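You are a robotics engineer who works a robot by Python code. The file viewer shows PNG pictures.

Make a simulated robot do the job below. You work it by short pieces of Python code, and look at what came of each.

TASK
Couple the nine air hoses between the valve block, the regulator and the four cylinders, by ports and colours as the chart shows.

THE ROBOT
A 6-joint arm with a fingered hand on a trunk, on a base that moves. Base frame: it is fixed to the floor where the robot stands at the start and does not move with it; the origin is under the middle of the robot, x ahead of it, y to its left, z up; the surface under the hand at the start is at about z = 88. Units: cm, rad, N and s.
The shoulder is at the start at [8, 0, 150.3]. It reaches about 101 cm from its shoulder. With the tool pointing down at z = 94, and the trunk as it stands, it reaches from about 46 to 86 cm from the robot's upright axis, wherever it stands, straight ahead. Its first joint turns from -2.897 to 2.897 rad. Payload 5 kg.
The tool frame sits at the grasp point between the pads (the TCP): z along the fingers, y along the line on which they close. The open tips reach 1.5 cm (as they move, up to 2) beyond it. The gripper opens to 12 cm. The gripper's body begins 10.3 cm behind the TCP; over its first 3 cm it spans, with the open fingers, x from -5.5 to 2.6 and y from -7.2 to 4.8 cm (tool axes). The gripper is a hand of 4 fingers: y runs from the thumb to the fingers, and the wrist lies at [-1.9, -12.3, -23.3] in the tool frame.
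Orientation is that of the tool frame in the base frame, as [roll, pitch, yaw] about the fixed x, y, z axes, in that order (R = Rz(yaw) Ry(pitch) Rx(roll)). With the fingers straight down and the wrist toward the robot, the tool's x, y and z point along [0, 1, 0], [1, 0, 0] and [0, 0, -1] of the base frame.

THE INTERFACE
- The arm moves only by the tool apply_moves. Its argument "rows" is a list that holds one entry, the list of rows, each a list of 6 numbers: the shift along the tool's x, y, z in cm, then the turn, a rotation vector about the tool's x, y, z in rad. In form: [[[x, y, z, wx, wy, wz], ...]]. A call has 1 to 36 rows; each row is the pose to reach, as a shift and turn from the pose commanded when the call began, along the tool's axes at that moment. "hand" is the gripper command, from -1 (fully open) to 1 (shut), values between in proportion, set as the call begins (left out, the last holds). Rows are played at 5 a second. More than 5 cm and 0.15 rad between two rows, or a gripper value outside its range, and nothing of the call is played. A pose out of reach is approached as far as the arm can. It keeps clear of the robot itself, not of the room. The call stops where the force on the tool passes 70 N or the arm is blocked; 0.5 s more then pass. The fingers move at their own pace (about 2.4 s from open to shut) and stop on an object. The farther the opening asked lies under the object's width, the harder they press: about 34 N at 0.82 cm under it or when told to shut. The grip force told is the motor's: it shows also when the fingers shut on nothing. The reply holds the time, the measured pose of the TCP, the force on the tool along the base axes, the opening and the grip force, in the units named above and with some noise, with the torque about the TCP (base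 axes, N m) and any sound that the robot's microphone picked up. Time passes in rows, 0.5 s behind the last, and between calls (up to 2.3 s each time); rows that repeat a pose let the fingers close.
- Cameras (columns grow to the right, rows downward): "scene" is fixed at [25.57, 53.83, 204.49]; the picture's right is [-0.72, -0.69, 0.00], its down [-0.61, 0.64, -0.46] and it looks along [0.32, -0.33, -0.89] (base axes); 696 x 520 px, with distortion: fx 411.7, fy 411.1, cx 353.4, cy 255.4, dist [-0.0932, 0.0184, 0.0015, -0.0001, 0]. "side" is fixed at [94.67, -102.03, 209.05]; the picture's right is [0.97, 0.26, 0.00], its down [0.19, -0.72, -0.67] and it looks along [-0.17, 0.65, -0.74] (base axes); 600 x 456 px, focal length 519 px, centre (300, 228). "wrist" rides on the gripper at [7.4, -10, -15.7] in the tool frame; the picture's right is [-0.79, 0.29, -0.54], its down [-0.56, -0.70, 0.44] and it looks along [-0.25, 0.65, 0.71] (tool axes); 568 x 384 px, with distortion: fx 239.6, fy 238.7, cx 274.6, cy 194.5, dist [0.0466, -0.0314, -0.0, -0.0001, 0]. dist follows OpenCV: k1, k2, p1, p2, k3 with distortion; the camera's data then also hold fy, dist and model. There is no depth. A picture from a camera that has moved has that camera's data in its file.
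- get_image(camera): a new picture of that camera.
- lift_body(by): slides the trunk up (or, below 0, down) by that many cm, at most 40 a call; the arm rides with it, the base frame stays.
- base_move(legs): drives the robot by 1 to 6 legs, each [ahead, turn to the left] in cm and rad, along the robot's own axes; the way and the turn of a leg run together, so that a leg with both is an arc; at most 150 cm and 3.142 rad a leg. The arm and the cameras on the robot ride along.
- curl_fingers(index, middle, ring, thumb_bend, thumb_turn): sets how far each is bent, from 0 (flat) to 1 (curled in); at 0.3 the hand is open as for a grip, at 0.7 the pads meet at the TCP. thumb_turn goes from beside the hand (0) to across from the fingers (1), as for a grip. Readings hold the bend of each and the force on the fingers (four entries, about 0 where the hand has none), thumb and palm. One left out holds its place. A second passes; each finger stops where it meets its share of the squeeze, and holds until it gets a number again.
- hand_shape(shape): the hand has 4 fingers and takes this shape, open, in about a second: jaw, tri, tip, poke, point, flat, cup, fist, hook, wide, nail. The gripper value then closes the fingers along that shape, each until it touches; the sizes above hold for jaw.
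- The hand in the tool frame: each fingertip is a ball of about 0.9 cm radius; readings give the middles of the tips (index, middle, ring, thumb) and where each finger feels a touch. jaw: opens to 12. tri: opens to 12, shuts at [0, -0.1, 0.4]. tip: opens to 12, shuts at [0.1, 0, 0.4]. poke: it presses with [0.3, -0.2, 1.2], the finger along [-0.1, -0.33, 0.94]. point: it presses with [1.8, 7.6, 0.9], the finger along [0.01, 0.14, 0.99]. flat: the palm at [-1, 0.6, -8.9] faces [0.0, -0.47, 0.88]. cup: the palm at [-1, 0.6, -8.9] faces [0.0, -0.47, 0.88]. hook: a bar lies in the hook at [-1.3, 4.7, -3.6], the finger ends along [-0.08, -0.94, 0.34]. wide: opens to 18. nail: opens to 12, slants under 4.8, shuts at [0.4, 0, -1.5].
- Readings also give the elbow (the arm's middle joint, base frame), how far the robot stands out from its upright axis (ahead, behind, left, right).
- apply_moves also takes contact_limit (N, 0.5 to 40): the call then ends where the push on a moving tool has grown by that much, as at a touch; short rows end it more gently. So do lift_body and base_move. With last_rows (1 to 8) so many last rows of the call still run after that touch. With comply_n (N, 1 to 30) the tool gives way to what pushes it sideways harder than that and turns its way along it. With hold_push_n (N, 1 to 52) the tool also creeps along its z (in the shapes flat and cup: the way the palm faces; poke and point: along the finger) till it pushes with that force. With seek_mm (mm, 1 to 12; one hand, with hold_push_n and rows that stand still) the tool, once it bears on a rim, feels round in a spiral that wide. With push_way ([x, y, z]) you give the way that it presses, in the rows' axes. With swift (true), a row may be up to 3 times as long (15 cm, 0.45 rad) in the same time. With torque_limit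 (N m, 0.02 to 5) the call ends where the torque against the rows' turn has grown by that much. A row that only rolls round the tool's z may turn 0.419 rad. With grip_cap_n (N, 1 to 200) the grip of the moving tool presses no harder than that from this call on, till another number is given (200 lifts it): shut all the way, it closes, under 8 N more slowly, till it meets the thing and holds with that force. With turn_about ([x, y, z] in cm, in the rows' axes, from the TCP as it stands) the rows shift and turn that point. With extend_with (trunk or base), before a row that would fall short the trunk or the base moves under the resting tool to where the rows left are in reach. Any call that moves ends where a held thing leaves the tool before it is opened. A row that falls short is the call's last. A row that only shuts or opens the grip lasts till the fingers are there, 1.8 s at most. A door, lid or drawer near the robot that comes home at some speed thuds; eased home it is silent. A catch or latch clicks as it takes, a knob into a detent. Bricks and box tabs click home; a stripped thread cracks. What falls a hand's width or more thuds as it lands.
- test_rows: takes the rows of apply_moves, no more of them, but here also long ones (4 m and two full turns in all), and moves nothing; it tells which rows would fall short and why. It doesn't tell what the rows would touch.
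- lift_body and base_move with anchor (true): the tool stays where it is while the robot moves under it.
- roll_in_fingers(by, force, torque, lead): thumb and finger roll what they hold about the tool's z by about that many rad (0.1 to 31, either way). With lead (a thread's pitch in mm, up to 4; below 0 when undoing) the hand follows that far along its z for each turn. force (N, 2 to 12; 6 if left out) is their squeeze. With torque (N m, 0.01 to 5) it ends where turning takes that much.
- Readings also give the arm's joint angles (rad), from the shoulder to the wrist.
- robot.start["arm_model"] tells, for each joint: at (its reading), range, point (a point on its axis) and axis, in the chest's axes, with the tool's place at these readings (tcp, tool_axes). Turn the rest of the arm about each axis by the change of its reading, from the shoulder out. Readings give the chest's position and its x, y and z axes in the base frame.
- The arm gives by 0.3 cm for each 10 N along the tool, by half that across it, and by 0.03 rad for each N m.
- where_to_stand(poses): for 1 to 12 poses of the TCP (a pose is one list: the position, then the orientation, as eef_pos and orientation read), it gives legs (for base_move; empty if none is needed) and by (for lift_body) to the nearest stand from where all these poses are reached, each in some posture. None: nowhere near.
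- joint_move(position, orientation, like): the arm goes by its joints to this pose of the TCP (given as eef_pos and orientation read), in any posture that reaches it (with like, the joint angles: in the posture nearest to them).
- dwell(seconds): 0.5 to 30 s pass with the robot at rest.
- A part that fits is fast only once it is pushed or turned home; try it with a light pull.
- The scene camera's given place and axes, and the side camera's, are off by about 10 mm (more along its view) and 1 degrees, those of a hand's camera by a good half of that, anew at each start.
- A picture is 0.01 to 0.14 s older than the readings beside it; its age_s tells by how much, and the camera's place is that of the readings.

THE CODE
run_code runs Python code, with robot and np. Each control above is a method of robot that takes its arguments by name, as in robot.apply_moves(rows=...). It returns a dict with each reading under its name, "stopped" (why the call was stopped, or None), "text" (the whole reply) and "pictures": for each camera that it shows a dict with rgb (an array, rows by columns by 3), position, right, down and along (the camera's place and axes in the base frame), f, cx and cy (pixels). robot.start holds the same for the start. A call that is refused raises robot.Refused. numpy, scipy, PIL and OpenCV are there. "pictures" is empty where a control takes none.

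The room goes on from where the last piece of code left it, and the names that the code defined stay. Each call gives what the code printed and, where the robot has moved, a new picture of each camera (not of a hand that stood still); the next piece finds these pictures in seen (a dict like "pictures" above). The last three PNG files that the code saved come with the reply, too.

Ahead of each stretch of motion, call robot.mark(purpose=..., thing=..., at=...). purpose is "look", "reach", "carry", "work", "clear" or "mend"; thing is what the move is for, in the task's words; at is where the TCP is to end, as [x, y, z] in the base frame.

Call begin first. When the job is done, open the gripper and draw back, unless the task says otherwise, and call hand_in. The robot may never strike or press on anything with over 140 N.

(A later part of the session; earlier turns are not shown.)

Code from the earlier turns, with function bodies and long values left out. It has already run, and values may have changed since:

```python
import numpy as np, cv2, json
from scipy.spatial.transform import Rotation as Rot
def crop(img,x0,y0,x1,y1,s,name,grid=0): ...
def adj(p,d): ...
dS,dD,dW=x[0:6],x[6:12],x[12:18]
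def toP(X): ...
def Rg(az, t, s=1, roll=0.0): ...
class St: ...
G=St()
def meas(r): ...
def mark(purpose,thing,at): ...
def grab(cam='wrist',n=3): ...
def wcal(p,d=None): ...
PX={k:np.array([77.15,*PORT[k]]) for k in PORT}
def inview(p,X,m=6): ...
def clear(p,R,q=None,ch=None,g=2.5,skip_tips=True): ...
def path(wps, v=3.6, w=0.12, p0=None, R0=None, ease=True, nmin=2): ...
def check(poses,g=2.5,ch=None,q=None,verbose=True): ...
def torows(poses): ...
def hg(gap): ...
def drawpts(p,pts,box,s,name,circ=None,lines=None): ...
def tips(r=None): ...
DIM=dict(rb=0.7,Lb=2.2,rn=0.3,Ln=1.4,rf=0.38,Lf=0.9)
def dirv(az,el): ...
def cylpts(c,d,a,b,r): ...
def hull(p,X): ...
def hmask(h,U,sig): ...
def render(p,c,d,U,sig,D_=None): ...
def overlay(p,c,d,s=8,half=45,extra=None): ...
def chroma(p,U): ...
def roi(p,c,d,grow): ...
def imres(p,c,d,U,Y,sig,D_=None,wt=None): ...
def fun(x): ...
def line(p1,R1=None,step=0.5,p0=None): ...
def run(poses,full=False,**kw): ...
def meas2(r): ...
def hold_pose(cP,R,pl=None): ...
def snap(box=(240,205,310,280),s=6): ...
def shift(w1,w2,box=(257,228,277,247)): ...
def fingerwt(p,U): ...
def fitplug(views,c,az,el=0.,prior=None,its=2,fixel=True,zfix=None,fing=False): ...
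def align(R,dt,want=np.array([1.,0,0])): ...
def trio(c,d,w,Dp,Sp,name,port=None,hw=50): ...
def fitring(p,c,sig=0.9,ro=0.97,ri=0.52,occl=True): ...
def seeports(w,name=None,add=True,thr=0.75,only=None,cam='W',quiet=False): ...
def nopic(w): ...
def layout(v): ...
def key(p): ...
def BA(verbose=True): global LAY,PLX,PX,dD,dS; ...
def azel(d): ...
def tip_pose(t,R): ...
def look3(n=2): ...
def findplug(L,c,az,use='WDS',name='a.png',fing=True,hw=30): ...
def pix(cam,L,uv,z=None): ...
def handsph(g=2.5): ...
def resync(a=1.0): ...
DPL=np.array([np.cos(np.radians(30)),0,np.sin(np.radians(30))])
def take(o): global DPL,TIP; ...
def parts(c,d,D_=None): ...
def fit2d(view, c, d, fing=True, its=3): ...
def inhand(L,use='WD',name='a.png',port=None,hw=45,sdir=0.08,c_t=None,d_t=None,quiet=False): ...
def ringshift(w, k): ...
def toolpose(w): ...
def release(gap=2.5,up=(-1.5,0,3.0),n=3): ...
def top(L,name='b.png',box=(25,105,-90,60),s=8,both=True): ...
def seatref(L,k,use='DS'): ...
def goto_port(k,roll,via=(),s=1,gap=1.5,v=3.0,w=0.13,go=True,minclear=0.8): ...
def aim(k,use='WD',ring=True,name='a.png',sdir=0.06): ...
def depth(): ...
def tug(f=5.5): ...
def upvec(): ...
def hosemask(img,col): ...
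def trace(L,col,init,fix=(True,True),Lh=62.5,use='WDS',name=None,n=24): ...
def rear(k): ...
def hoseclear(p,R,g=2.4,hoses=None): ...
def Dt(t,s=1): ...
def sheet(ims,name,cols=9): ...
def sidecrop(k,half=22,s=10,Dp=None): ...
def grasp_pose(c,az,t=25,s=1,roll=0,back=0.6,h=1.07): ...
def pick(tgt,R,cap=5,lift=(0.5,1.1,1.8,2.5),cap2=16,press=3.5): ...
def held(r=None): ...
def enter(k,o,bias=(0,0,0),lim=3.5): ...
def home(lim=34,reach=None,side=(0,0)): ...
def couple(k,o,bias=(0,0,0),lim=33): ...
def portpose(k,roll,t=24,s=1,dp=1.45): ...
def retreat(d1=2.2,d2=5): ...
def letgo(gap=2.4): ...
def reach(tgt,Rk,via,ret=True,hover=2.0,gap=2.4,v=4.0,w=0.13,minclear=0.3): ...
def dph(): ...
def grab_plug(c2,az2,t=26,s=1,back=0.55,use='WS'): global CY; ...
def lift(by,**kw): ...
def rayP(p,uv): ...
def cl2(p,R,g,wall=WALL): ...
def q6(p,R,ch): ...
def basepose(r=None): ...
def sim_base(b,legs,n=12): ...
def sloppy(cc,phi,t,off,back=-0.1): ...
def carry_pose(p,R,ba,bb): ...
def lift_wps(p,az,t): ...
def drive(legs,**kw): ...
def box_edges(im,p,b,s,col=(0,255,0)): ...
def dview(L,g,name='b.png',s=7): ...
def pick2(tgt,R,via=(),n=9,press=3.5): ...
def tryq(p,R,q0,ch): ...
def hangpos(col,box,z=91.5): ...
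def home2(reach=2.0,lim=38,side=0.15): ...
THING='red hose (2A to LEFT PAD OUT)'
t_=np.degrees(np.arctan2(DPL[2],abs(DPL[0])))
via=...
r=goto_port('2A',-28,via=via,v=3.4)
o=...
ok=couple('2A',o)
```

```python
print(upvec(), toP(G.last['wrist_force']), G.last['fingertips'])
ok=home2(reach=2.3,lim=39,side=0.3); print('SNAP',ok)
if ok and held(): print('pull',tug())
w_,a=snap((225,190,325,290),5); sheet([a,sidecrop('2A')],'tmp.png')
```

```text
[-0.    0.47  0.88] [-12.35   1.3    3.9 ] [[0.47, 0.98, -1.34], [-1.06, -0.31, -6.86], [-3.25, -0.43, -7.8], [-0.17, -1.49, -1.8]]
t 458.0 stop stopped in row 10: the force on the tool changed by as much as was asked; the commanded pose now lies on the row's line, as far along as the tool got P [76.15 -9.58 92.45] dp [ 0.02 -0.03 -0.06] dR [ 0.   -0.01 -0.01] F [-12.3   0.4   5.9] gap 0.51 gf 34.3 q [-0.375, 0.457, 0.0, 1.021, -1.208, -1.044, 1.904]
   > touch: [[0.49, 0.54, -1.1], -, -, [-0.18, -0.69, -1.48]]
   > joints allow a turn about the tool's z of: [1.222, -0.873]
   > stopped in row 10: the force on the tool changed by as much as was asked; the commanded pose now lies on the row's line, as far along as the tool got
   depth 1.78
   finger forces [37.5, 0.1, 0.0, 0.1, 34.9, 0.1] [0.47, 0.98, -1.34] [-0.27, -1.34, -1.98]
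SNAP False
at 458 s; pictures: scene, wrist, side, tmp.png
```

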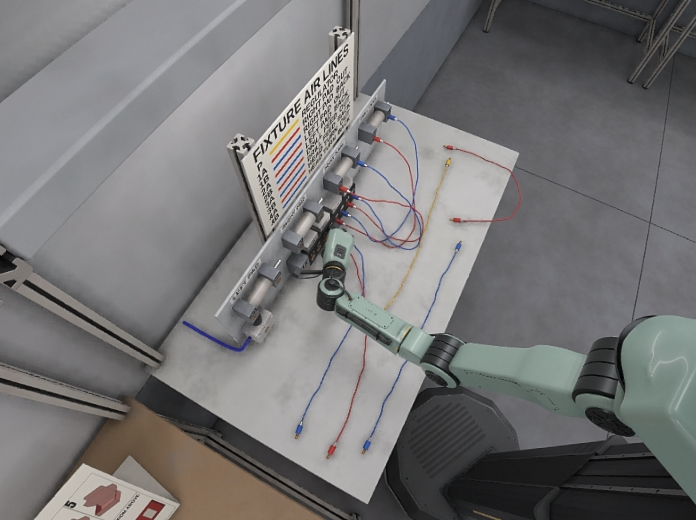

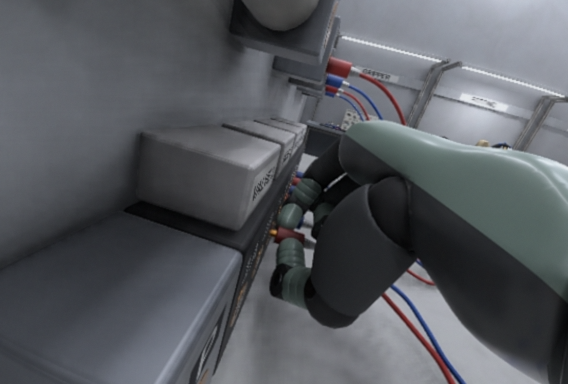

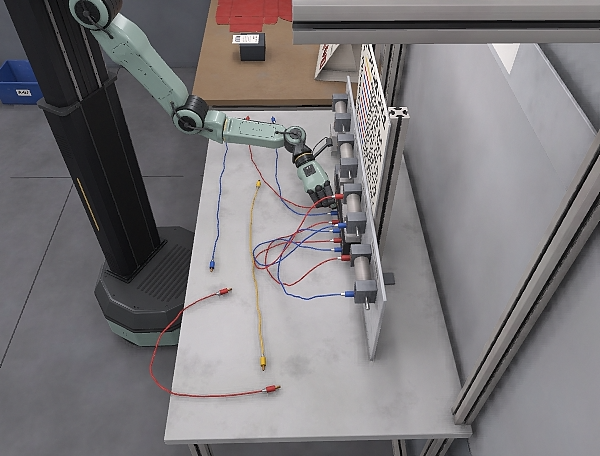

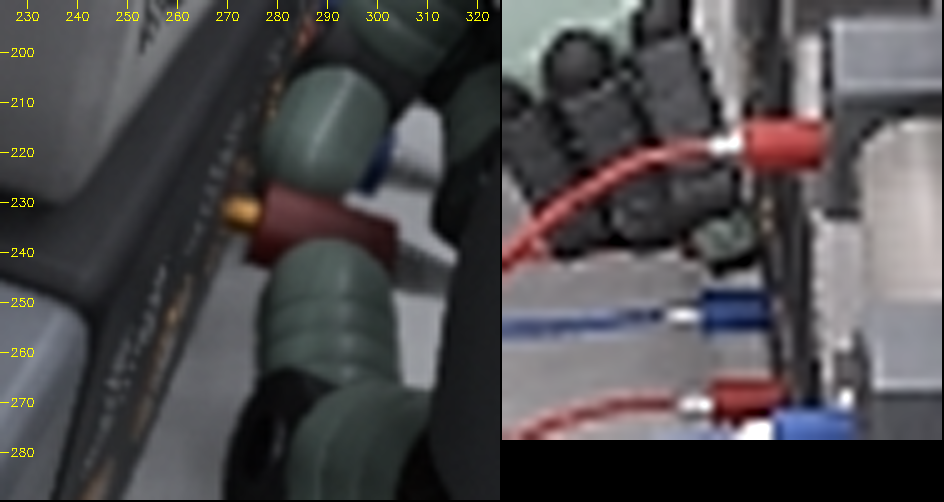

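```python
for i,e in enumerate(G.log):
    r_=e[2]
    if r_['stopped'] and r_['finger_force']>25 or 'snap' in r_['text']:
        p_,R_=meas(r_); tp=np.array(r_['fingertips']); d=R_.T@np.array([1.,0,0])
        print(r_['t'],'SNAP' if 'snap' in r_['text'] else '    ',p_.round(2),'F',toP(r_['wrist_force']).round(1),'M',toP(r_['moment']).round(2),'s idx,thb',(tp[[0,3]]@d).round(2),'Xtips',(p_[0]+tp[[0,3]]@d).round(2),'d',d.round(2),'yax',R_[:,1].round(2),r_['stopped'][:18] if r_['stopped'] else None)
print(G.last['text'])
```

```text
74.0 SNAP [ 76.54 -42.03 106.24] F [-9.   1.2  2. ] M [-0.01 -0.08  0.03] s idx,thb [-0.41 -0.92] Xtips [76.13 75.62] d [ 0.82 -0.01  0.57] yax [-0.01 -1.    0.  ] stopped in row 13:
100.9      [ 75.89 -16.42  92.36] F [-9.9  2.5  2.6] M [-0.   -0.04 -0.01] s idx,thb [-0.43 -0.92] Xtips [75.47 74.97] d [ 0.82 -0.03  0.57] yax [-0.03 -0.98 -0.17] stopped in row 11:
102.6 SNAP [ 76.42 -16.31  92.4 ] F [-25.7   1.9   2.4] M [-0.07 -0.2  -0.08] s idx,thb [-0.42 -1.12] Xtips [75.99 75.29] d [ 0.82 -0.04  0.57] yax [-0.04 -0.98 -0.17] None
152.5 SNAP [ 76.53 -52.61 106.52] F [-10.8   3.    2.6] M [-0.06 -0.39  0.13] s idx,thb [-1.17 -1.09] Xtips [75.36 75.44] d [-0.91  0.02  0.4 ] yax [0.02 1.   0.07] stopped in row 13:
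174.8 SNAP [ 76.19 -19.5   92.36] F [-26.    1.7   3.6] M [ 0.01 -0.23 -0.12] s idx,thb [-0.21 -0.82] Xtips [75.97 75.37] d [ 0.88 -0.03  0.47] yax [-0.03 -0.88 -0.47] None
195.8 SNAP [ 76.14 -23.46  92.47] F [-28.1   2.8   2.2] M [-0.02 -0.19 -0.15] s idx,thb [-0.38 -0.99] Xtips [75.77 75.15] d [ 0.87 -0.06  0.49] yax [-0.06 -0.88 -0.46] None
219.9 SNAP [ 75.97 -26.92  92.3 ] F [-29.    1.8   0.8] M [-0.   -0.18 -0.17] s idx,thb [-0.21 -0.85] Xtips [75.75 75.12] d [ 0.88 -0.02  0.47] yax [-0.02 -0.88 -0.47] None
242.3 SNAP [ 77.04 -30.04 107.1 ] F [-33.7   0.6   6.2] M [ 0.   -0.65  0.08] s idx,thb [-1.07 -1.41] Xtips [75.96 75.63] d [-0.88  0.02  0.47] yax [0.02 0.99 0.11] None
271.3 SNAP [ 76.4  -19.33 106.24] F [-26.9   3.7   3.6] M [ 0.01 -0.25 -0.14] s idx,thb [-0.27 -0.84] Xtips [76.13 75.56] d [ 0.88 -0.04  0.48] yax [-0.04 -0.99 -0.14] None
428.1      [ 75.62 -13.18  92.45] F [-11.7   3.3   6.9] M [-0.01 -0.09 -0.01] s idx,thb [-0.26 -1.06] Xtips [75.36 74.57] d [ 0.87 -0.03  0.48] yax [-0.03 -0.88  0.47] stopped in row 14:
431.3 SNAP [ 76.47 -13.17  92.43] F [-13.5   1.6   6.5] M [ 0.06 -0.08  0.02] s idx,thb [-0.34 -1.11] Xtips [76.13 75.36] d [ 0.88 -0.04  0.48] yax [-0.04 -0.88  0.47] stopped in row 9: 
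455.6      [75.78 -9.56 92.45] F [-12.3   1.3   3.9] M [ 0.02 -0.1  -0.03] s idx,thb [-0.19 -0.98] Xtips [75.6 74.8] d [0.89 0.01 0.46] yax [ 0.01 -0.88  0.47] stopped in row 14:
458.0      [76.15 -9.58 92.45] F [-12.3   0.4   5.9] M [ 0.02 -0.09 -0.1 ] s idx,thb [-0.18 -1.15] Xtips [75.97 75.  ] d [0.89 0.01 0.45] yax [ 0.01 -0.88  0.47] stopped in row 10:
t: 458.0
eef_pos: [75.69, 12.71, 92.45]
orientation: [2.609, -0.41, 0.53]
wrist_force: [-11.9, -3.2, 5.9]
moment: [0.05, -0.08, -0.1]
finger_gap: 0.51
finger_force: 34.3
shape: nail
bend: [0.75, 1.0, 1.0, 0.48, 1.0]
finger forces: [37.5, 0.1, 0.0, 0.1, 34.9, 0.1]
fingertips: [[0.47, 0.98, -1.34], [-1.06, -0.31, -6.86], [-3.25, -0.43, -7.8], [-0.27, -1.34, -1.98]]
touch: [[0.49, 0.54, -1.1], -, -, [-0.18, -0.69, -1.48]]
joint angles: [-0.375, 0.457, 0.0, 1.021, -1.208, -1.044, 1.904]
elbow: [25.45, 23.09, 111.46]
joints allow a turn about the tool's z of: [1.222, -0.873]
trunk travel left (down, up): [-74.0, 10.0]
robot x, y, heading: [-3.65, 21.6, -0.209]
stands out: [81.4, 29.6, 33.8, 33.8]
chest position: [-4.04, 21.25, 146.01]
chest axes: [[0.9775, -0.2109, 0.0025], [0.2109, 0.9775, 0.0012], [-0.0027, -0.0007, 1.0]]
stopped in row 10: the force on the tool changed by as much as was asked; the commanded pose now lies on the row's line, as far along as the tool got
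at 458 s; pictures: none, as the robot has not moved
```

```python
mark('mend',THING+' into 2A',G.p+[-0.3,0,0])
u=upvec(); F=toP(G.last['wrist_force'])
w0,a0=snap((245,205,325,275),8)
r=run([(G.p+[-0.2,0,0.08],G.R),(G.p+[-0.42,0.02,0.16],G.R),(G.p+[-0.42,0.02,0.16],G.R)],hand=1.0,grip_cap_n=8)
print(r['finger forces'],r['fingertips'])
w1,a1=snap((245,205,325,275),8); sheet([a0,a1],'a.png')
```

```text
t 459.1 stop None P [76.19 -9.48 92.57] dp [ 0.48  0.06 -0.1 ] dR [ 0.   -0.   -0.01] F [-5.4 -0.6  4.9] gap 0.66 gf 8.0 q [-0.375, 0.447, 0.0, 1.042, -1.201, -1.044, 1.885]
   > touch: [[0.32, 0.54, -1.23], -, -, [-0.02, -0.75, -1.48]]
   > joints allow a turn about the tool's z of: [1.396, -0.873]
[12.2, 0.1, 0.0, 0.0, 10.1, 0.0] [[0.47, 0.98, -1.34], [-1.06, -0.31, -6.86], [-3.25, -0.43, -7.8], [-0.03, -1.51, -1.82]]
at 459 s; pictures: scene, wrist, side, tmp.png, a.png
```

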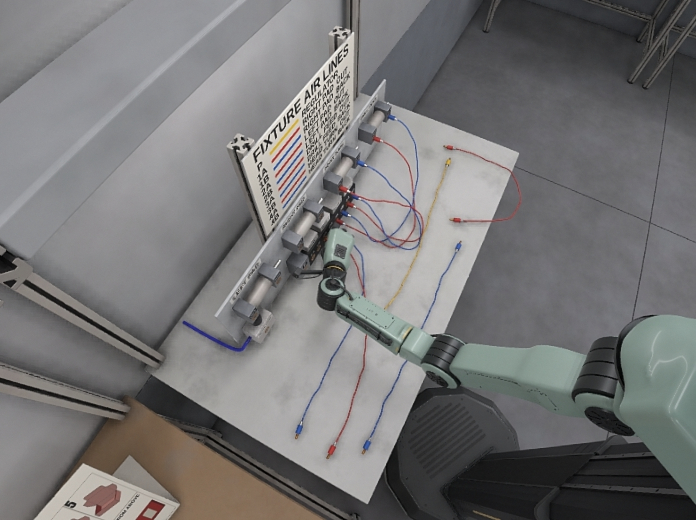

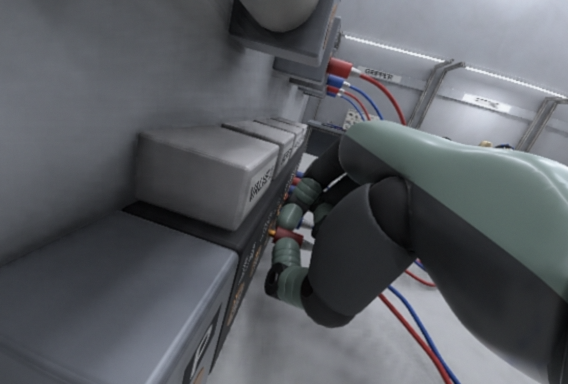

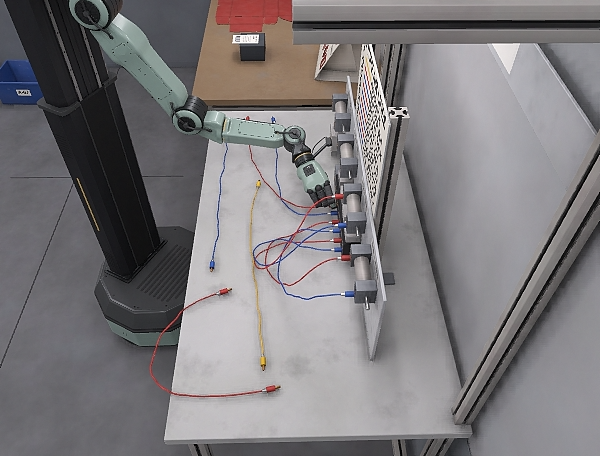

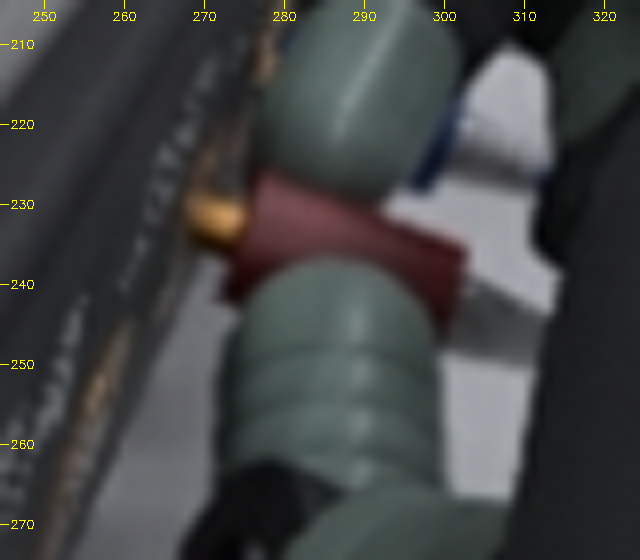

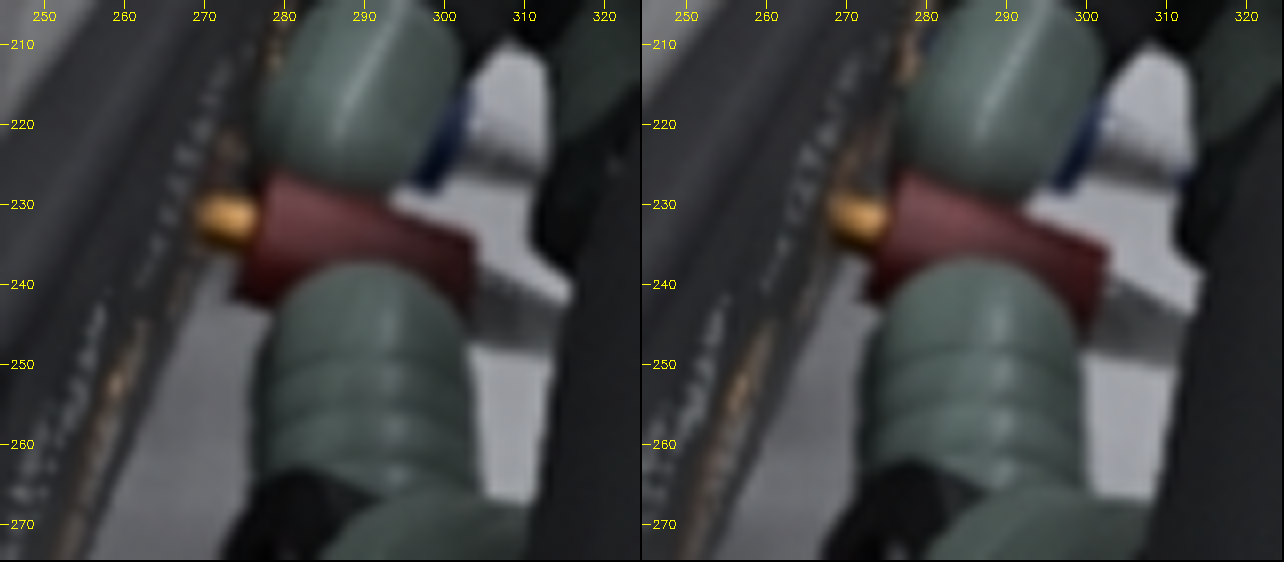

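```python
r=run([(G.p+[-0.15,0,0.08],G.R),(G.p+[-0.25,0.0,0.14],G.R),(G.p+[-0.25,0.0,0.14],G.R),(G.p+[-0.25,0.0,0.14],G.R)],hand=hg(1.9))
print(r['finger forces'],r['fingertips'])
w1,a1=snap((245,205,325,275),8); sheet([a1,sidecrop('2A')],'a.png')
p_,R_=meas(r); print('axis in tool',[ (R_.T@(PX['2A']-[x,0,0]-p_)).round(2) for x in (1.5,2.5,3.5)]); print(tips()[[0,3]])
```

```text
t 460.4 stop None P [76.12 -9.38 92.45] dp [ 0.66  0.16 -0.36] dR [ 0.    0.   -0.01] F [-0.6 -0.3  0.7] gap 2.23 gf 0.1 q [-0.375, 0.445, 0.0, 1.047, -1.197, -1.044, 1.881]
   > mean force: [-0.14, 0.01, 0.73]
   > joints allow a turn about the tool's z of: [1.396, -0.873]
[0.1, 0.1, 0.0, 0.0, 0.0, 0.1] [[0.37, 2.05, -1.44], [-1.15, -0.52, -5.9], [-3.26, -0.77, -6.85], [0.32, -2.1, -1.61]]
axis in tool [array([ 0.06,  0.1 , -1.28]), array([-0.84,  0.08, -1.73]), array([-1.73,  0.07, -2.18])]
[[ 75.83 -10.52  94.69]
 [ 75.65  -6.79  92.88]]
at 460 s; pictures: scene, wrist, side, tmp.png, a.png
```

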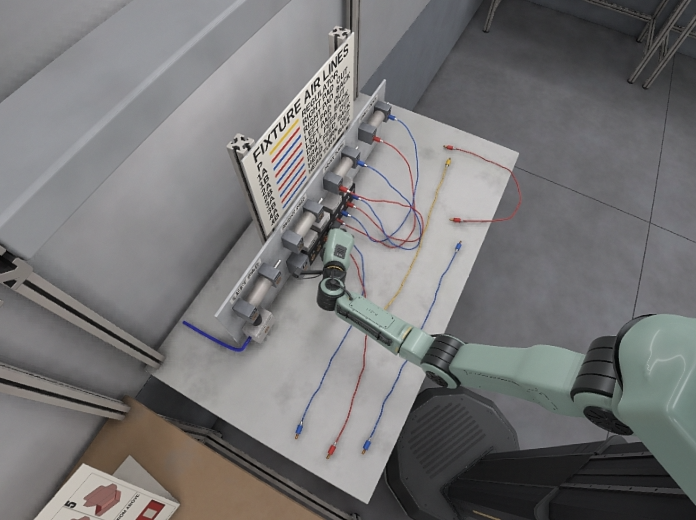

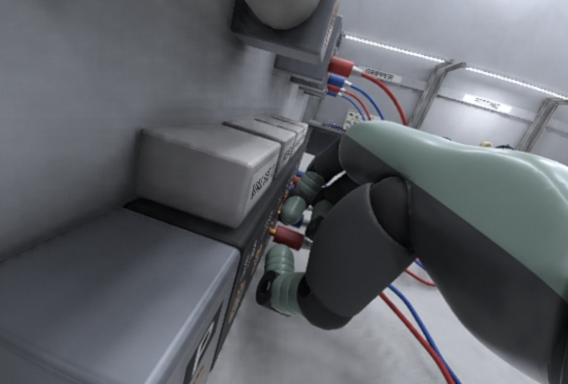

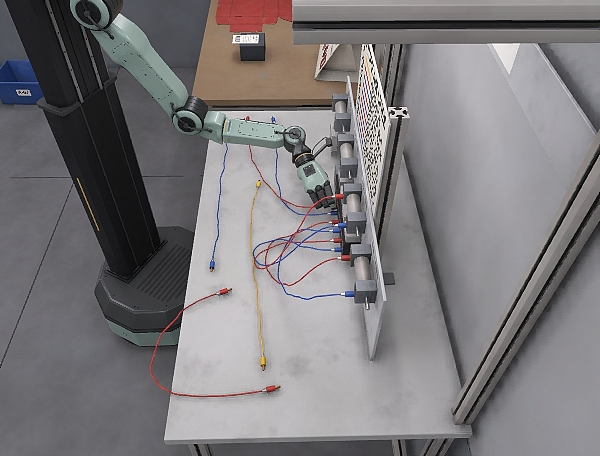

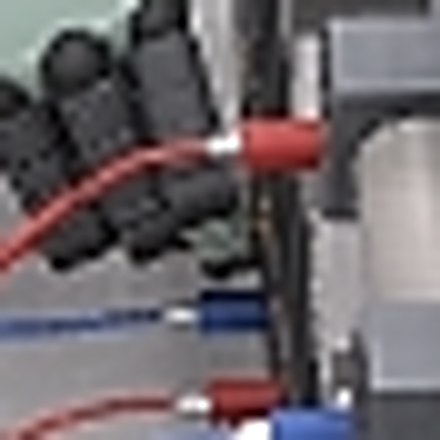

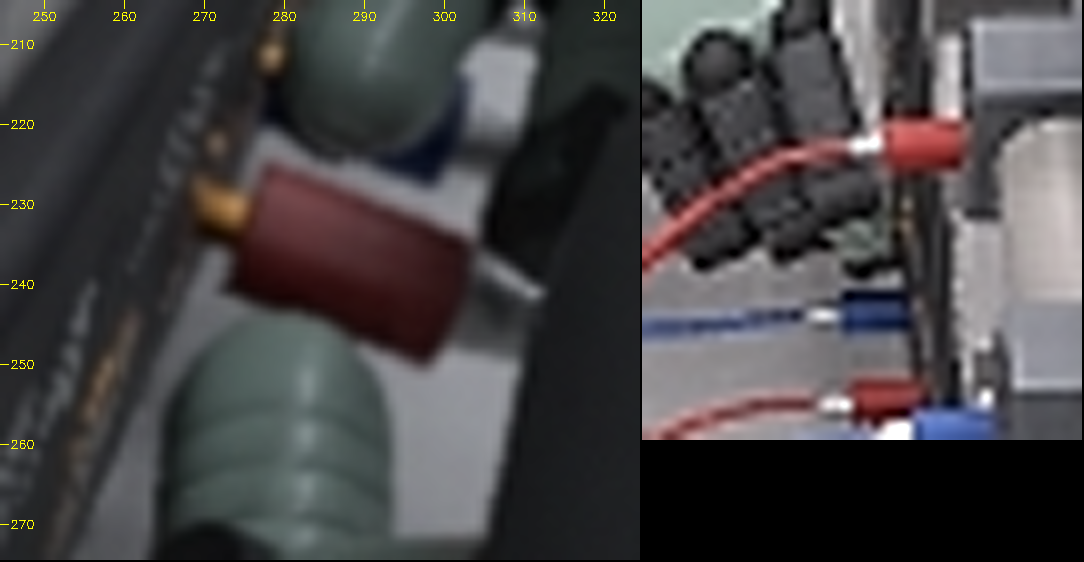

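```python
resync(1.0)
Rin=align(Rg(0,27,1,-28),Dt(27,1))
gp=np.array([74.72,-8.90,93.37]); ct=np.array([0.38,-0.12,-1.42])
tg=gp-Rin@ct; print(tg,G.p,Rot.from_matrix(Rin@G.R.T).as_rotvec())
r=run(path([(tg,Rin)],v=0.5,nmin=3),hand=hg(1.9))
L=look3(); p_,R_=meas(r); print('axis in tool',[ (R_.T@(PX['2A']-[x,0,0]-p_)).round(2) for x in (1.5,2.35,3.5)]); print(tips()[[0,3]])
c0=PX['2A']+[-1.58,0,-0.1]; D0_=dict(DIM); DIM['Ln']=0.5
for n,v in (('W',(wcal(L[0]),0.9,4)),('D',(adj(L[1],dD),0.7,3))):
    ck,dk=fit2d(v,c0,np.array([1.,0,0.05])); print(n,ck-PX['2A'],dk)
DIM.update(D0_)
w1,a1=snap((245,205,325,275),8); sheet([a1,sidecrop('2A')],'a.png')
```

```text
[75.03 -9.68 92.16] [76.12 -9.38 92.45] [-0.   -0.01 -0.01]
t 461.8 stop None P [75.11 -9.78 92.14] dp [ 0.08 -0.1  -0.02] dR [-0.    0.01  0.  ] F [-0.2  0.3 -0.3] gap 2.05 gf 0.1 q [-0.37, 0.417, 0.0, 1.077, -1.208, -1.047, 1.885]
   > joints allow a turn about the tool's z of: [1.396, -0.873]
axis in tool [array([ 1.17, -0.09, -1.24]), array([ 0.41, -0.1 , -1.62]), array([-0.62, -0.1 , -2.14])]
[[ 74.87 -10.77  94.34]
 [ 74.6   -7.36  92.69]]
W [-1.6   0.01 -0.11] [1.   0.01 0.04]
D [-1.69  0.06 -0.05] [1.   0.03 0.08]
at 462 s; pictures: scene, wrist, side, tmp.png, a.png
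```

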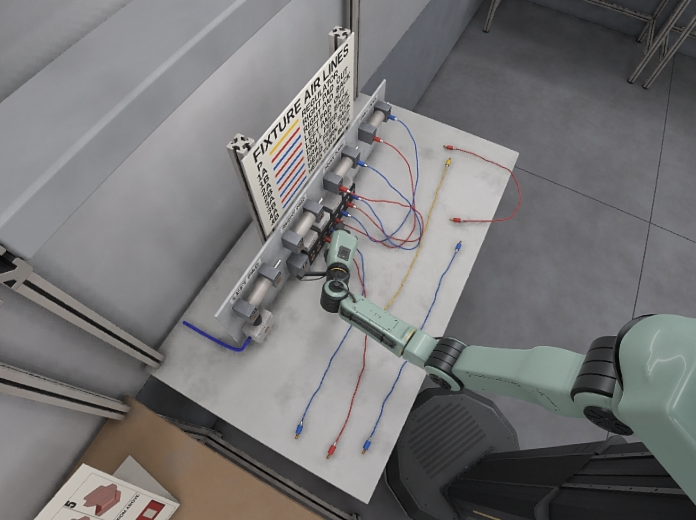

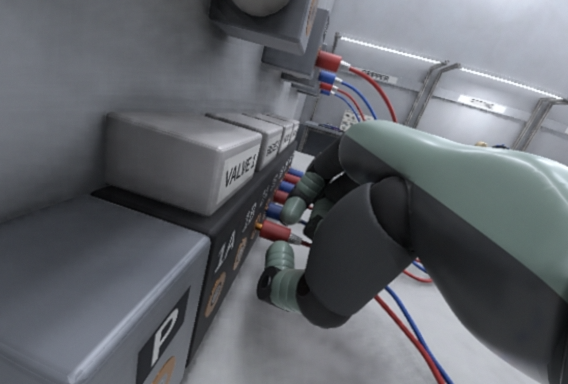

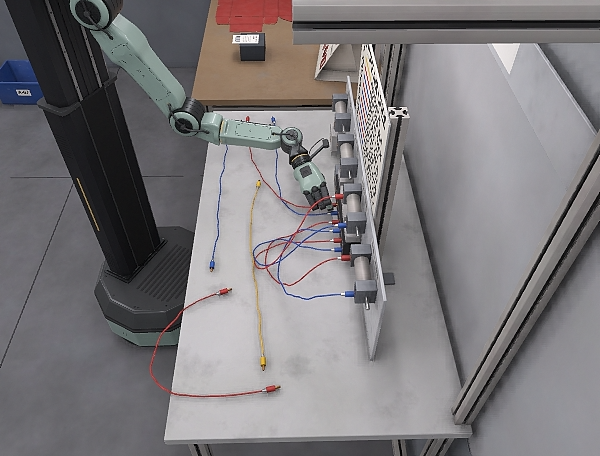

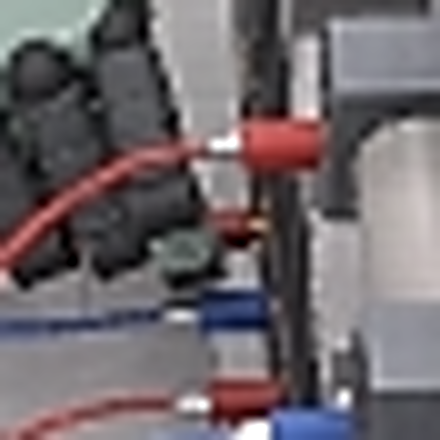

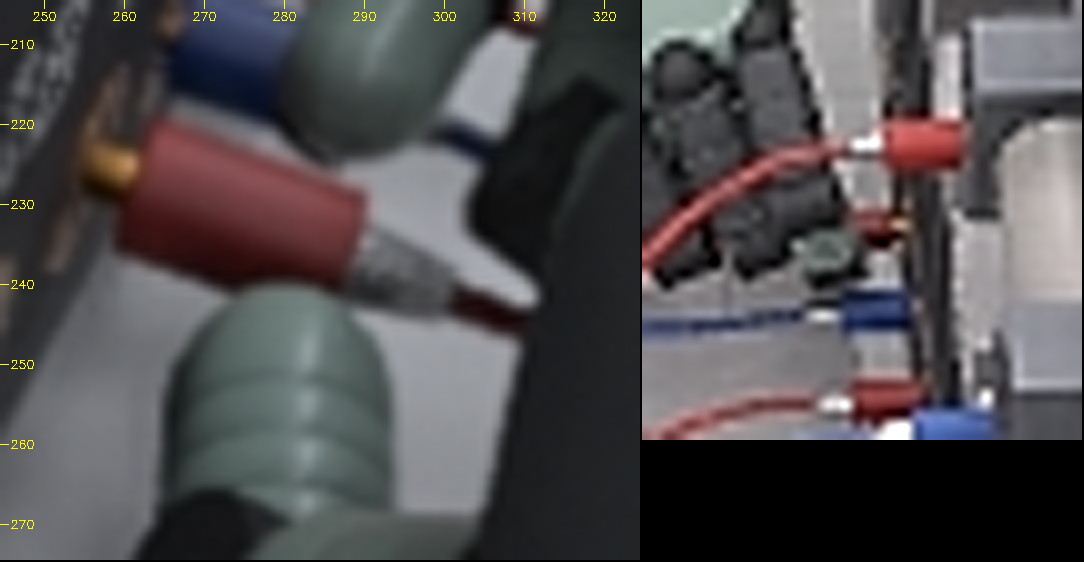

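```python
mark('work',THING+' into 2A',PX['2A']-[1,0,0])
r=run([(G.p+[0.2,0.04,0.02],G.R)]*5,hand=1.0,grip_cap_n=25)
print(r['finger forces'],r['fingertips'],r['touch'] if 'touch' in r else None)
p_,R_=meas(r); print(tips()[[0,3]])
w1,a1=snap((245,205,325,275),8); sheet([a1,sidecrop('2A')],'a.png')
```

```text
t 463.2 stop None P [75.34 -9.92 92.08] dp [ 0.11 -0.28 -0.1 ] dR [-0. -0.  0.] F [-0.3  0.8  0. ] gap 0.83 gf 24.9 q [-0.37, 0.422, 0.0, 1.066, -1.21, -1.044, 1.899]
   > mean force: [-0.64, 0.22, 0.3]
   > touch: [[0.52, 0.49, -1.64], -, -, [0.29, -0.84, -1.71]]
   > joints allow a turn about the tool's z of: [1.396, -0.873]
[21.5, 0.1, 0.0, 0.0, 21.5, 0.1] [[0.47, 1.04, -1.59], [-1.13, -0.56, -6.24], [-3.36, -0.84, -7.11], [0.17, -1.48, -1.76]] [[0.52, 0.49, -1.64], None, None, [0.29, -0.84, -1.71]]
[[ 75.03 -10.08  94.01]
 [ 74.69  -7.85  92.84]]
at 463 s; pictures: scene, wrist, side, tmp.png, a.png
```

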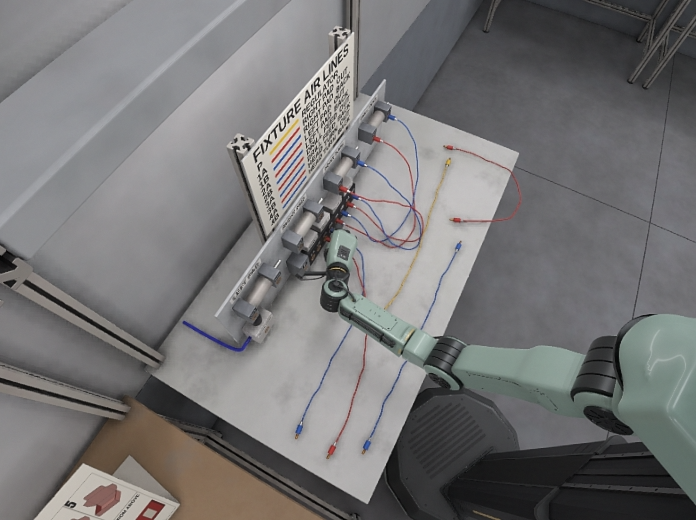

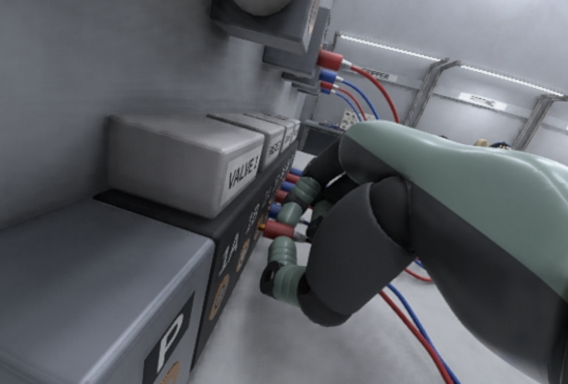

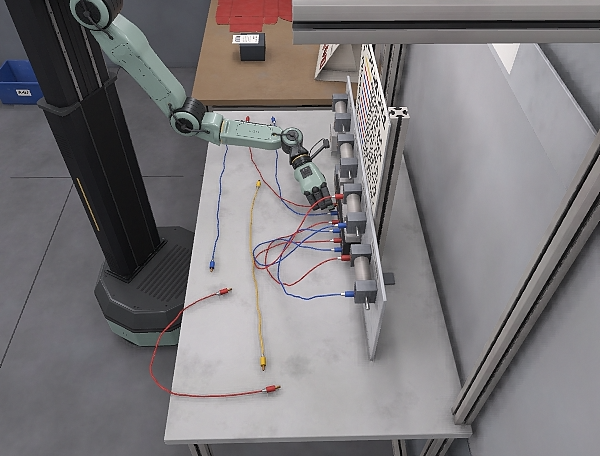

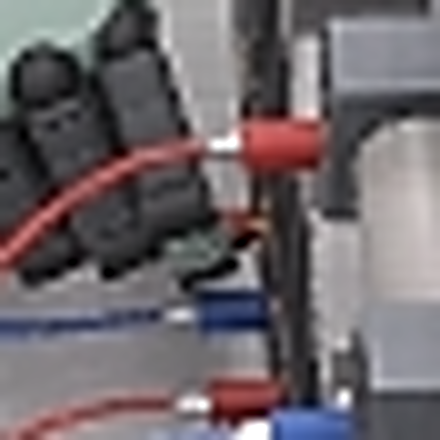

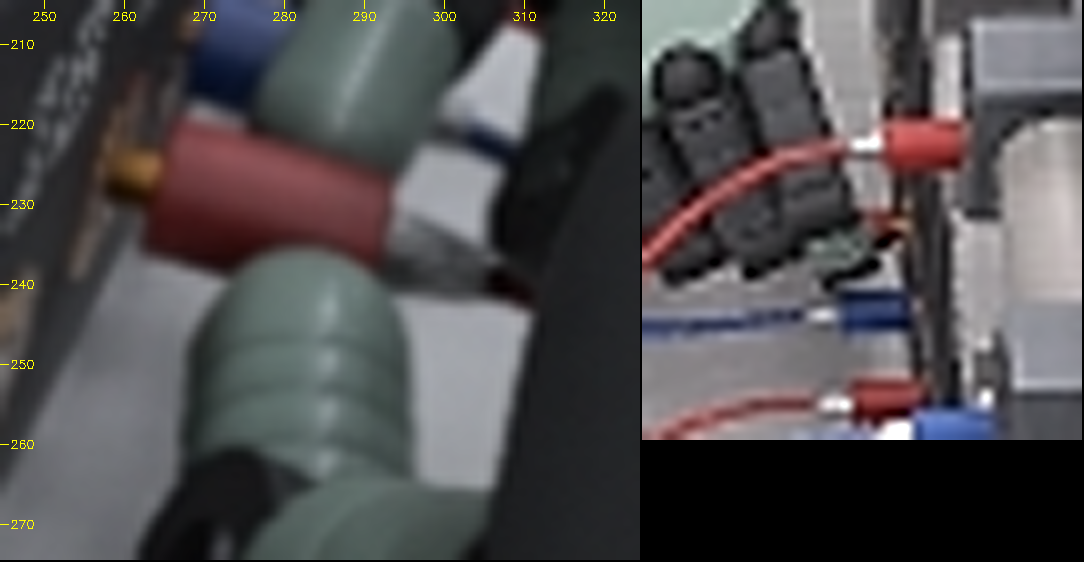

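```python
p_,R_=meas(G.last); TIP=R_.T@(np.r_[PX['2A'][0]+0.84,PX['2A'][1:]]-p_); DPL=R_.T@np.array([1.,0,0]); G.tip0=p_+R_@TIP; G.gap=-0.84
ok=home2(reach=2.3,lim=39,side=0.0); print('SNAP',ok)
if ok and held(): print('pull',tug())
w_,a=snap((245,205,325,275),8); sheet([a,sidecrop('2A')],'tmp.png')
```

```text
t 465.5 stop None P [75.86 -9.95 92.04] dp [-1.58 -0.31 -0.14] dR [-0.   -0.01 -0.01] F [-33.4   3.   -0.2] gap 0.87 gf 34.4 q [-0.374, 0.463, 0.0, 0.991, -1.23, -1.038, 1.944]
   > touch: [[0.38, 0.52, -1.62], -, -, [-0.25, -0.8, -1.89]]
   > joints allow a turn about the tool's z of: [0.873, -0.873]
   depth 1.36
   finger forces [29.7, 0.0, 0.1, 0.0, 35.4, 0.0] [0.47, 1.04, -1.59] [-0.23, -1.42, -1.94]
SNAP False
at 466 s; pictures: scene, wrist, side, tmp.png
```

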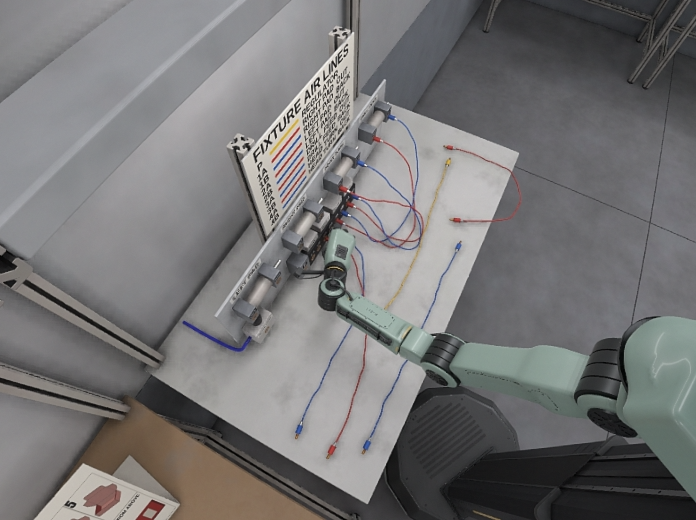

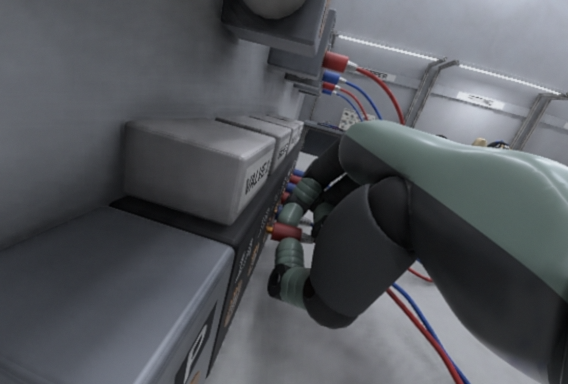

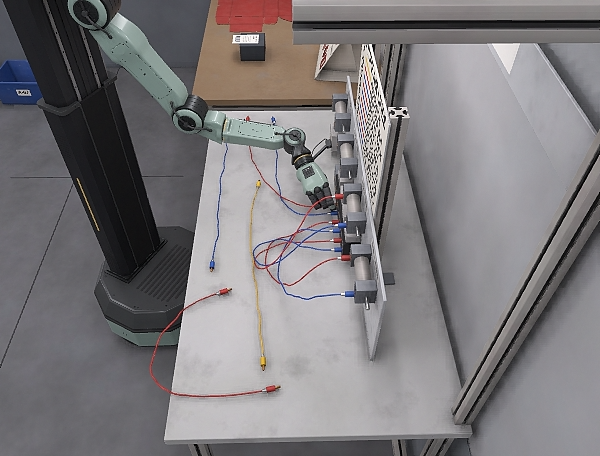

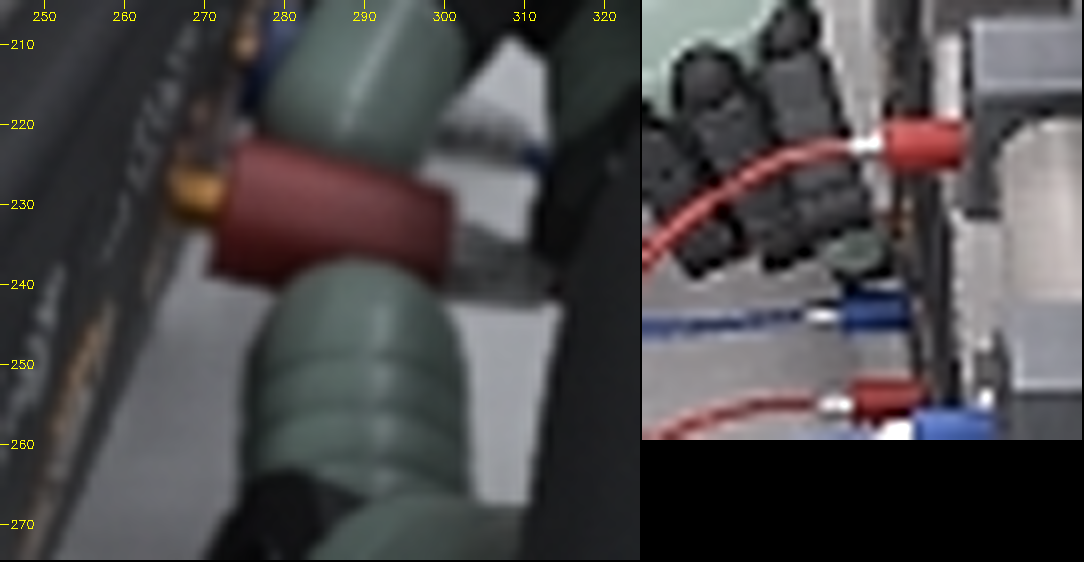

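```python
yv=-G.R[:,1]; print(yv)
ps=[(G.p+[0.04*i,0,0]+yv*0.09*i,G.R) for i in range(1,6)]
r=run(ps,hand=1.0,grip_cap_n=200); depth(); print(r['finger forces'],r['fingertips'][0],r['fingertips'][3],toP(r['moment']))
ok='snap' in r['text']; print('SNAP',ok)
if ok and held(): print('pull',tug())
w_,a=snap((245,205,325,275),8); sheet([a,sidecrop('2A')],'tmp.png')
```

```text
[ 0.    0.88 -0.47]
t 466.7 stop None P [76.49 -9.73 92.06] dp [-1.15 -0.49  0.09] dR [ 0.   -0.01 -0.01] F [-28.2  -3.1   2.6] gap 0.85 gf 34.3 q [-0.377, 0.475, 0.0, 0.97, -1.237, -1.04, 1.962]
   > touch: [[0.51, 0.61, -1.62], -, -, [-0.13, -0.73, -1.95]]
   > joints allow a turn about the tool's z of: [0.873, -0.873]
   > heard: snap
   depth 1.99
[35.1, 0.0, 0.0, 0.0, 32.6, 0.0] [0.47, 1.04, -1.59] [-0.23, -1.42, -1.94] [ 0.07 -0.52  0.02]
SNAP True
t 467.6 stop None P [76.11 -9.59 92.01] dp [ 0.11 -0.35  0.04] dR [ 0.   -0.01 -0.  ] F [ 0.2 -4.8 -0.6] gap 0.71 gf 34.0 q [-0.379, 0.449, 0.0, 1.021, -1.225, -1.049, 1.932]
   > touch: [[0.51, 0.64, -1.4], -, -, [0.03, -0.77, -1.87]]
   > joints allow a turn about the tool's z of: [1.396, -0.873]
   depth 1.61
pull 0.23891358759267178
at 468 s; pictures: scene, wrist, side, tmp.png
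```

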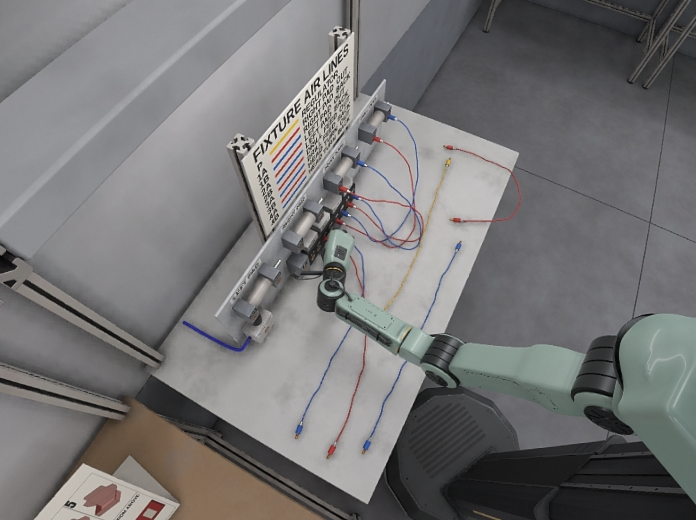

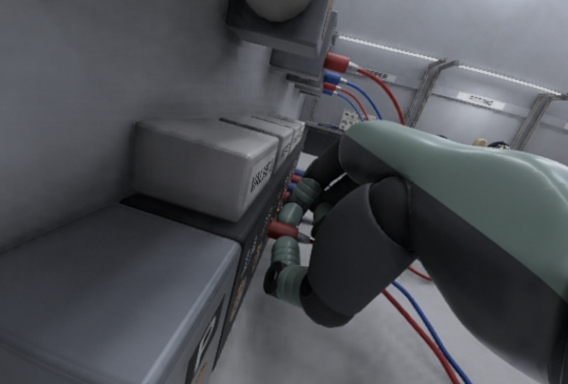

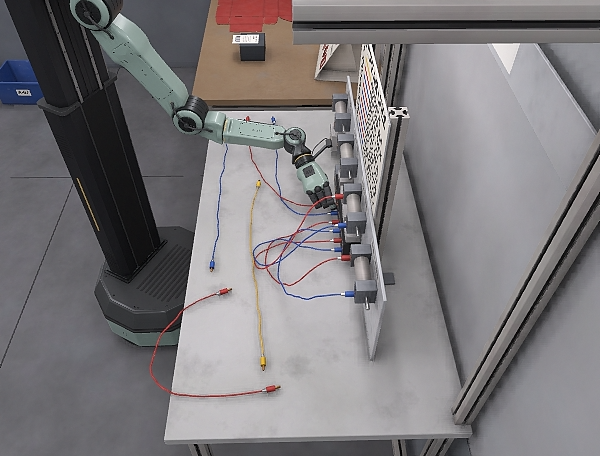

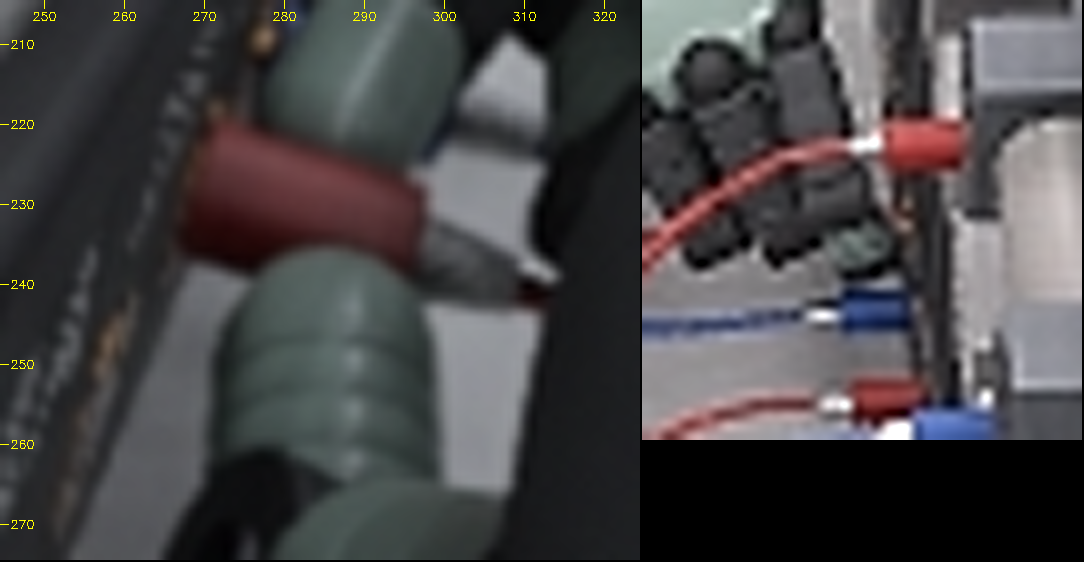

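```python
r=run([(G.p+[-0.25,-0.08,0],G.R),(G.p+[-0.45,-0.15,0],G.R),(G.p+[-0.45,-0.15,0],G.R)]); depth()
w_,a2=snap((245,195,325,275),8); sheet([a,a2],'tmp.png')
```

```text
t 468.3 stop None P [75.97 -9.67 92.23] dp [ 0.42 -0.27  0.26] dR [-0.   -0.01 -0.  ] F [ 6.3 -3.9  0.6] gap 0.67 gf 34.0 q [-0.377, 0.443, 0.0, 1.033, -1.222, -1.049, 1.923]
   > touch: [[0.46, 0.69, -1.46], -, -, [0.06, -0.74, -1.78]]
   > joints allow a turn about the tool's z of: [1.396, -0.873]
   depth 1.47
at 468 s; pictures: scene, wrist, side, tmp.png
```

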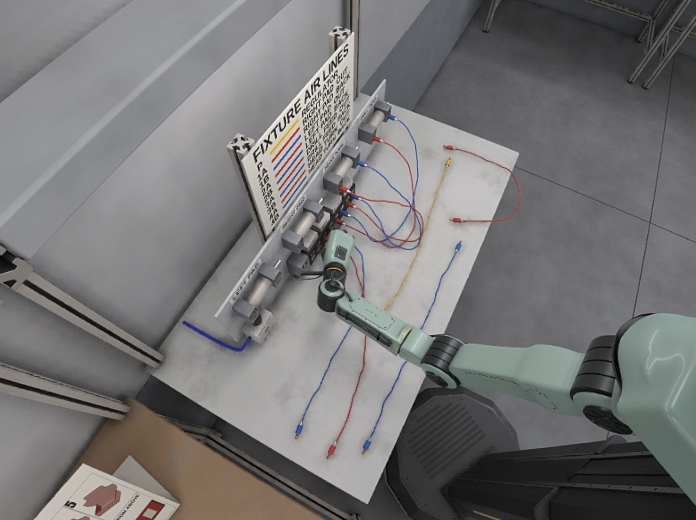

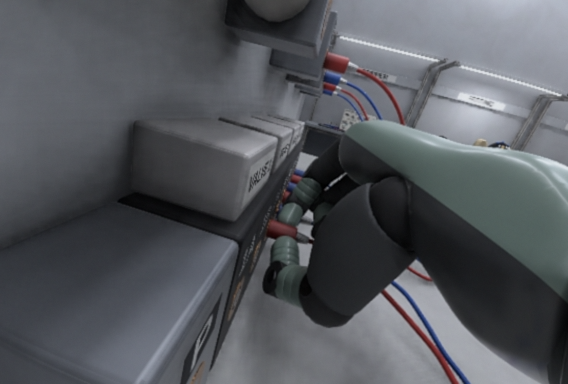

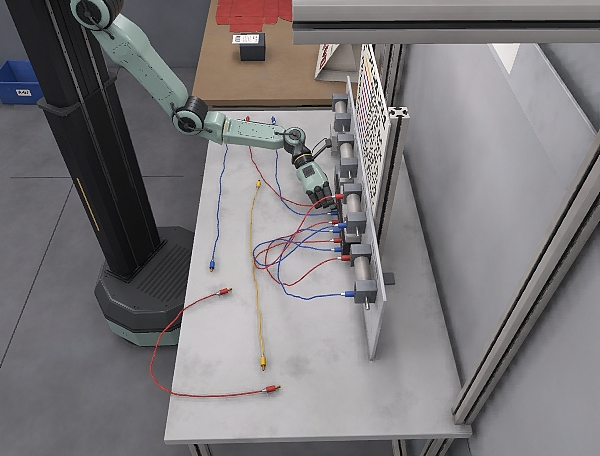

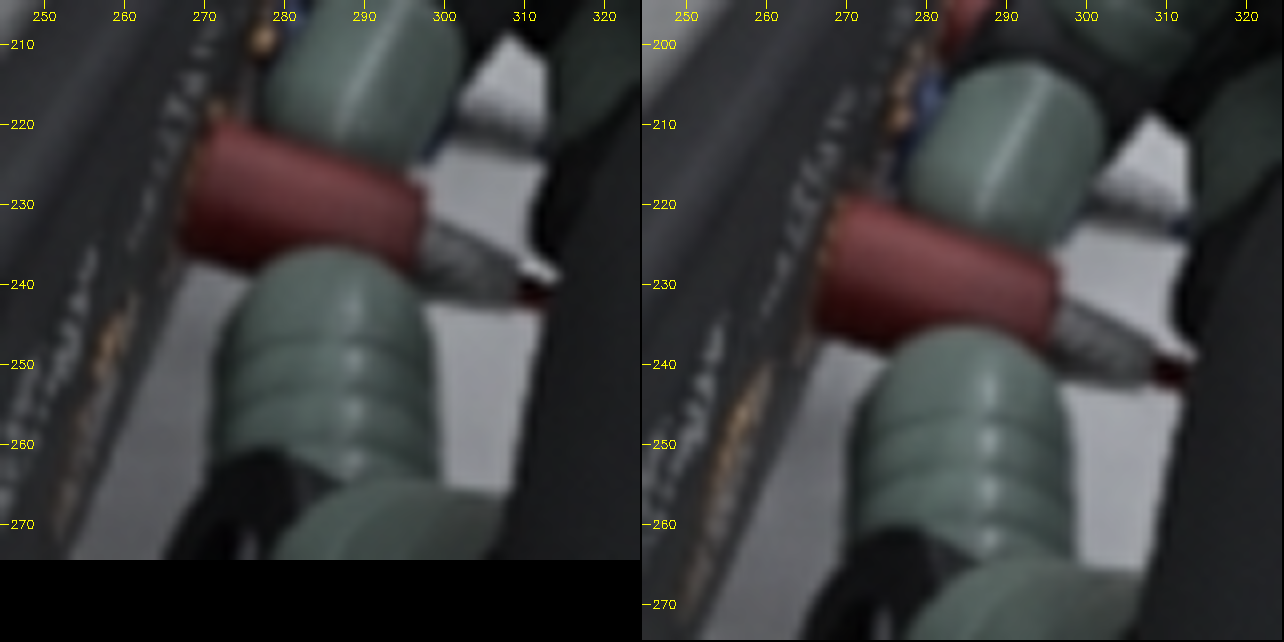

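```python
F=toP(G.last['wrist_force']); mark('clear',THING,G.p+[-1,0,0])
r=run([(G.p+[F[0]/30,0,0],G.R)]*4,hand=hg(3.0)); resync(1.0)
w_=grab(n=8); a=crop(w_['rgb'],255,165,325,245,14,'a.png',10)
print(r['fingertips'],tips())
```

```text
t 469.6 stop None P [75.75 -9.59 91.86] dp [-0.01 -0.2  -0.11] dR [-0. -0. -0.] F [ 0.4 -0.1  0. ] gap 3.35 gf 0.0 q [-0.377, 0.44, 0.0, 1.031, -1.223, -1.047, 1.925]
   > mean force: [1.28, -0.18, 0.51]
   > touch: [[-0.32, 3.02, -0.76], -, -, -]
   > joints allow a turn about the tool's z of: [1.396, -0.873]
[[0.41, 2.59, -1.51], [-1.15, -0.55, -5.92], [-3.34, -0.83, -6.91], [0.29, -2.61, -1.68]] [[ 75.42 -11.15  94.43]
 [ 72.04  -6.86  95.79]
 [ 69.64  -6.66  95.56]
 [ 75.25  -6.52  92.07]]
at 470 s; pictures: scene, wrist, side, a.png
```

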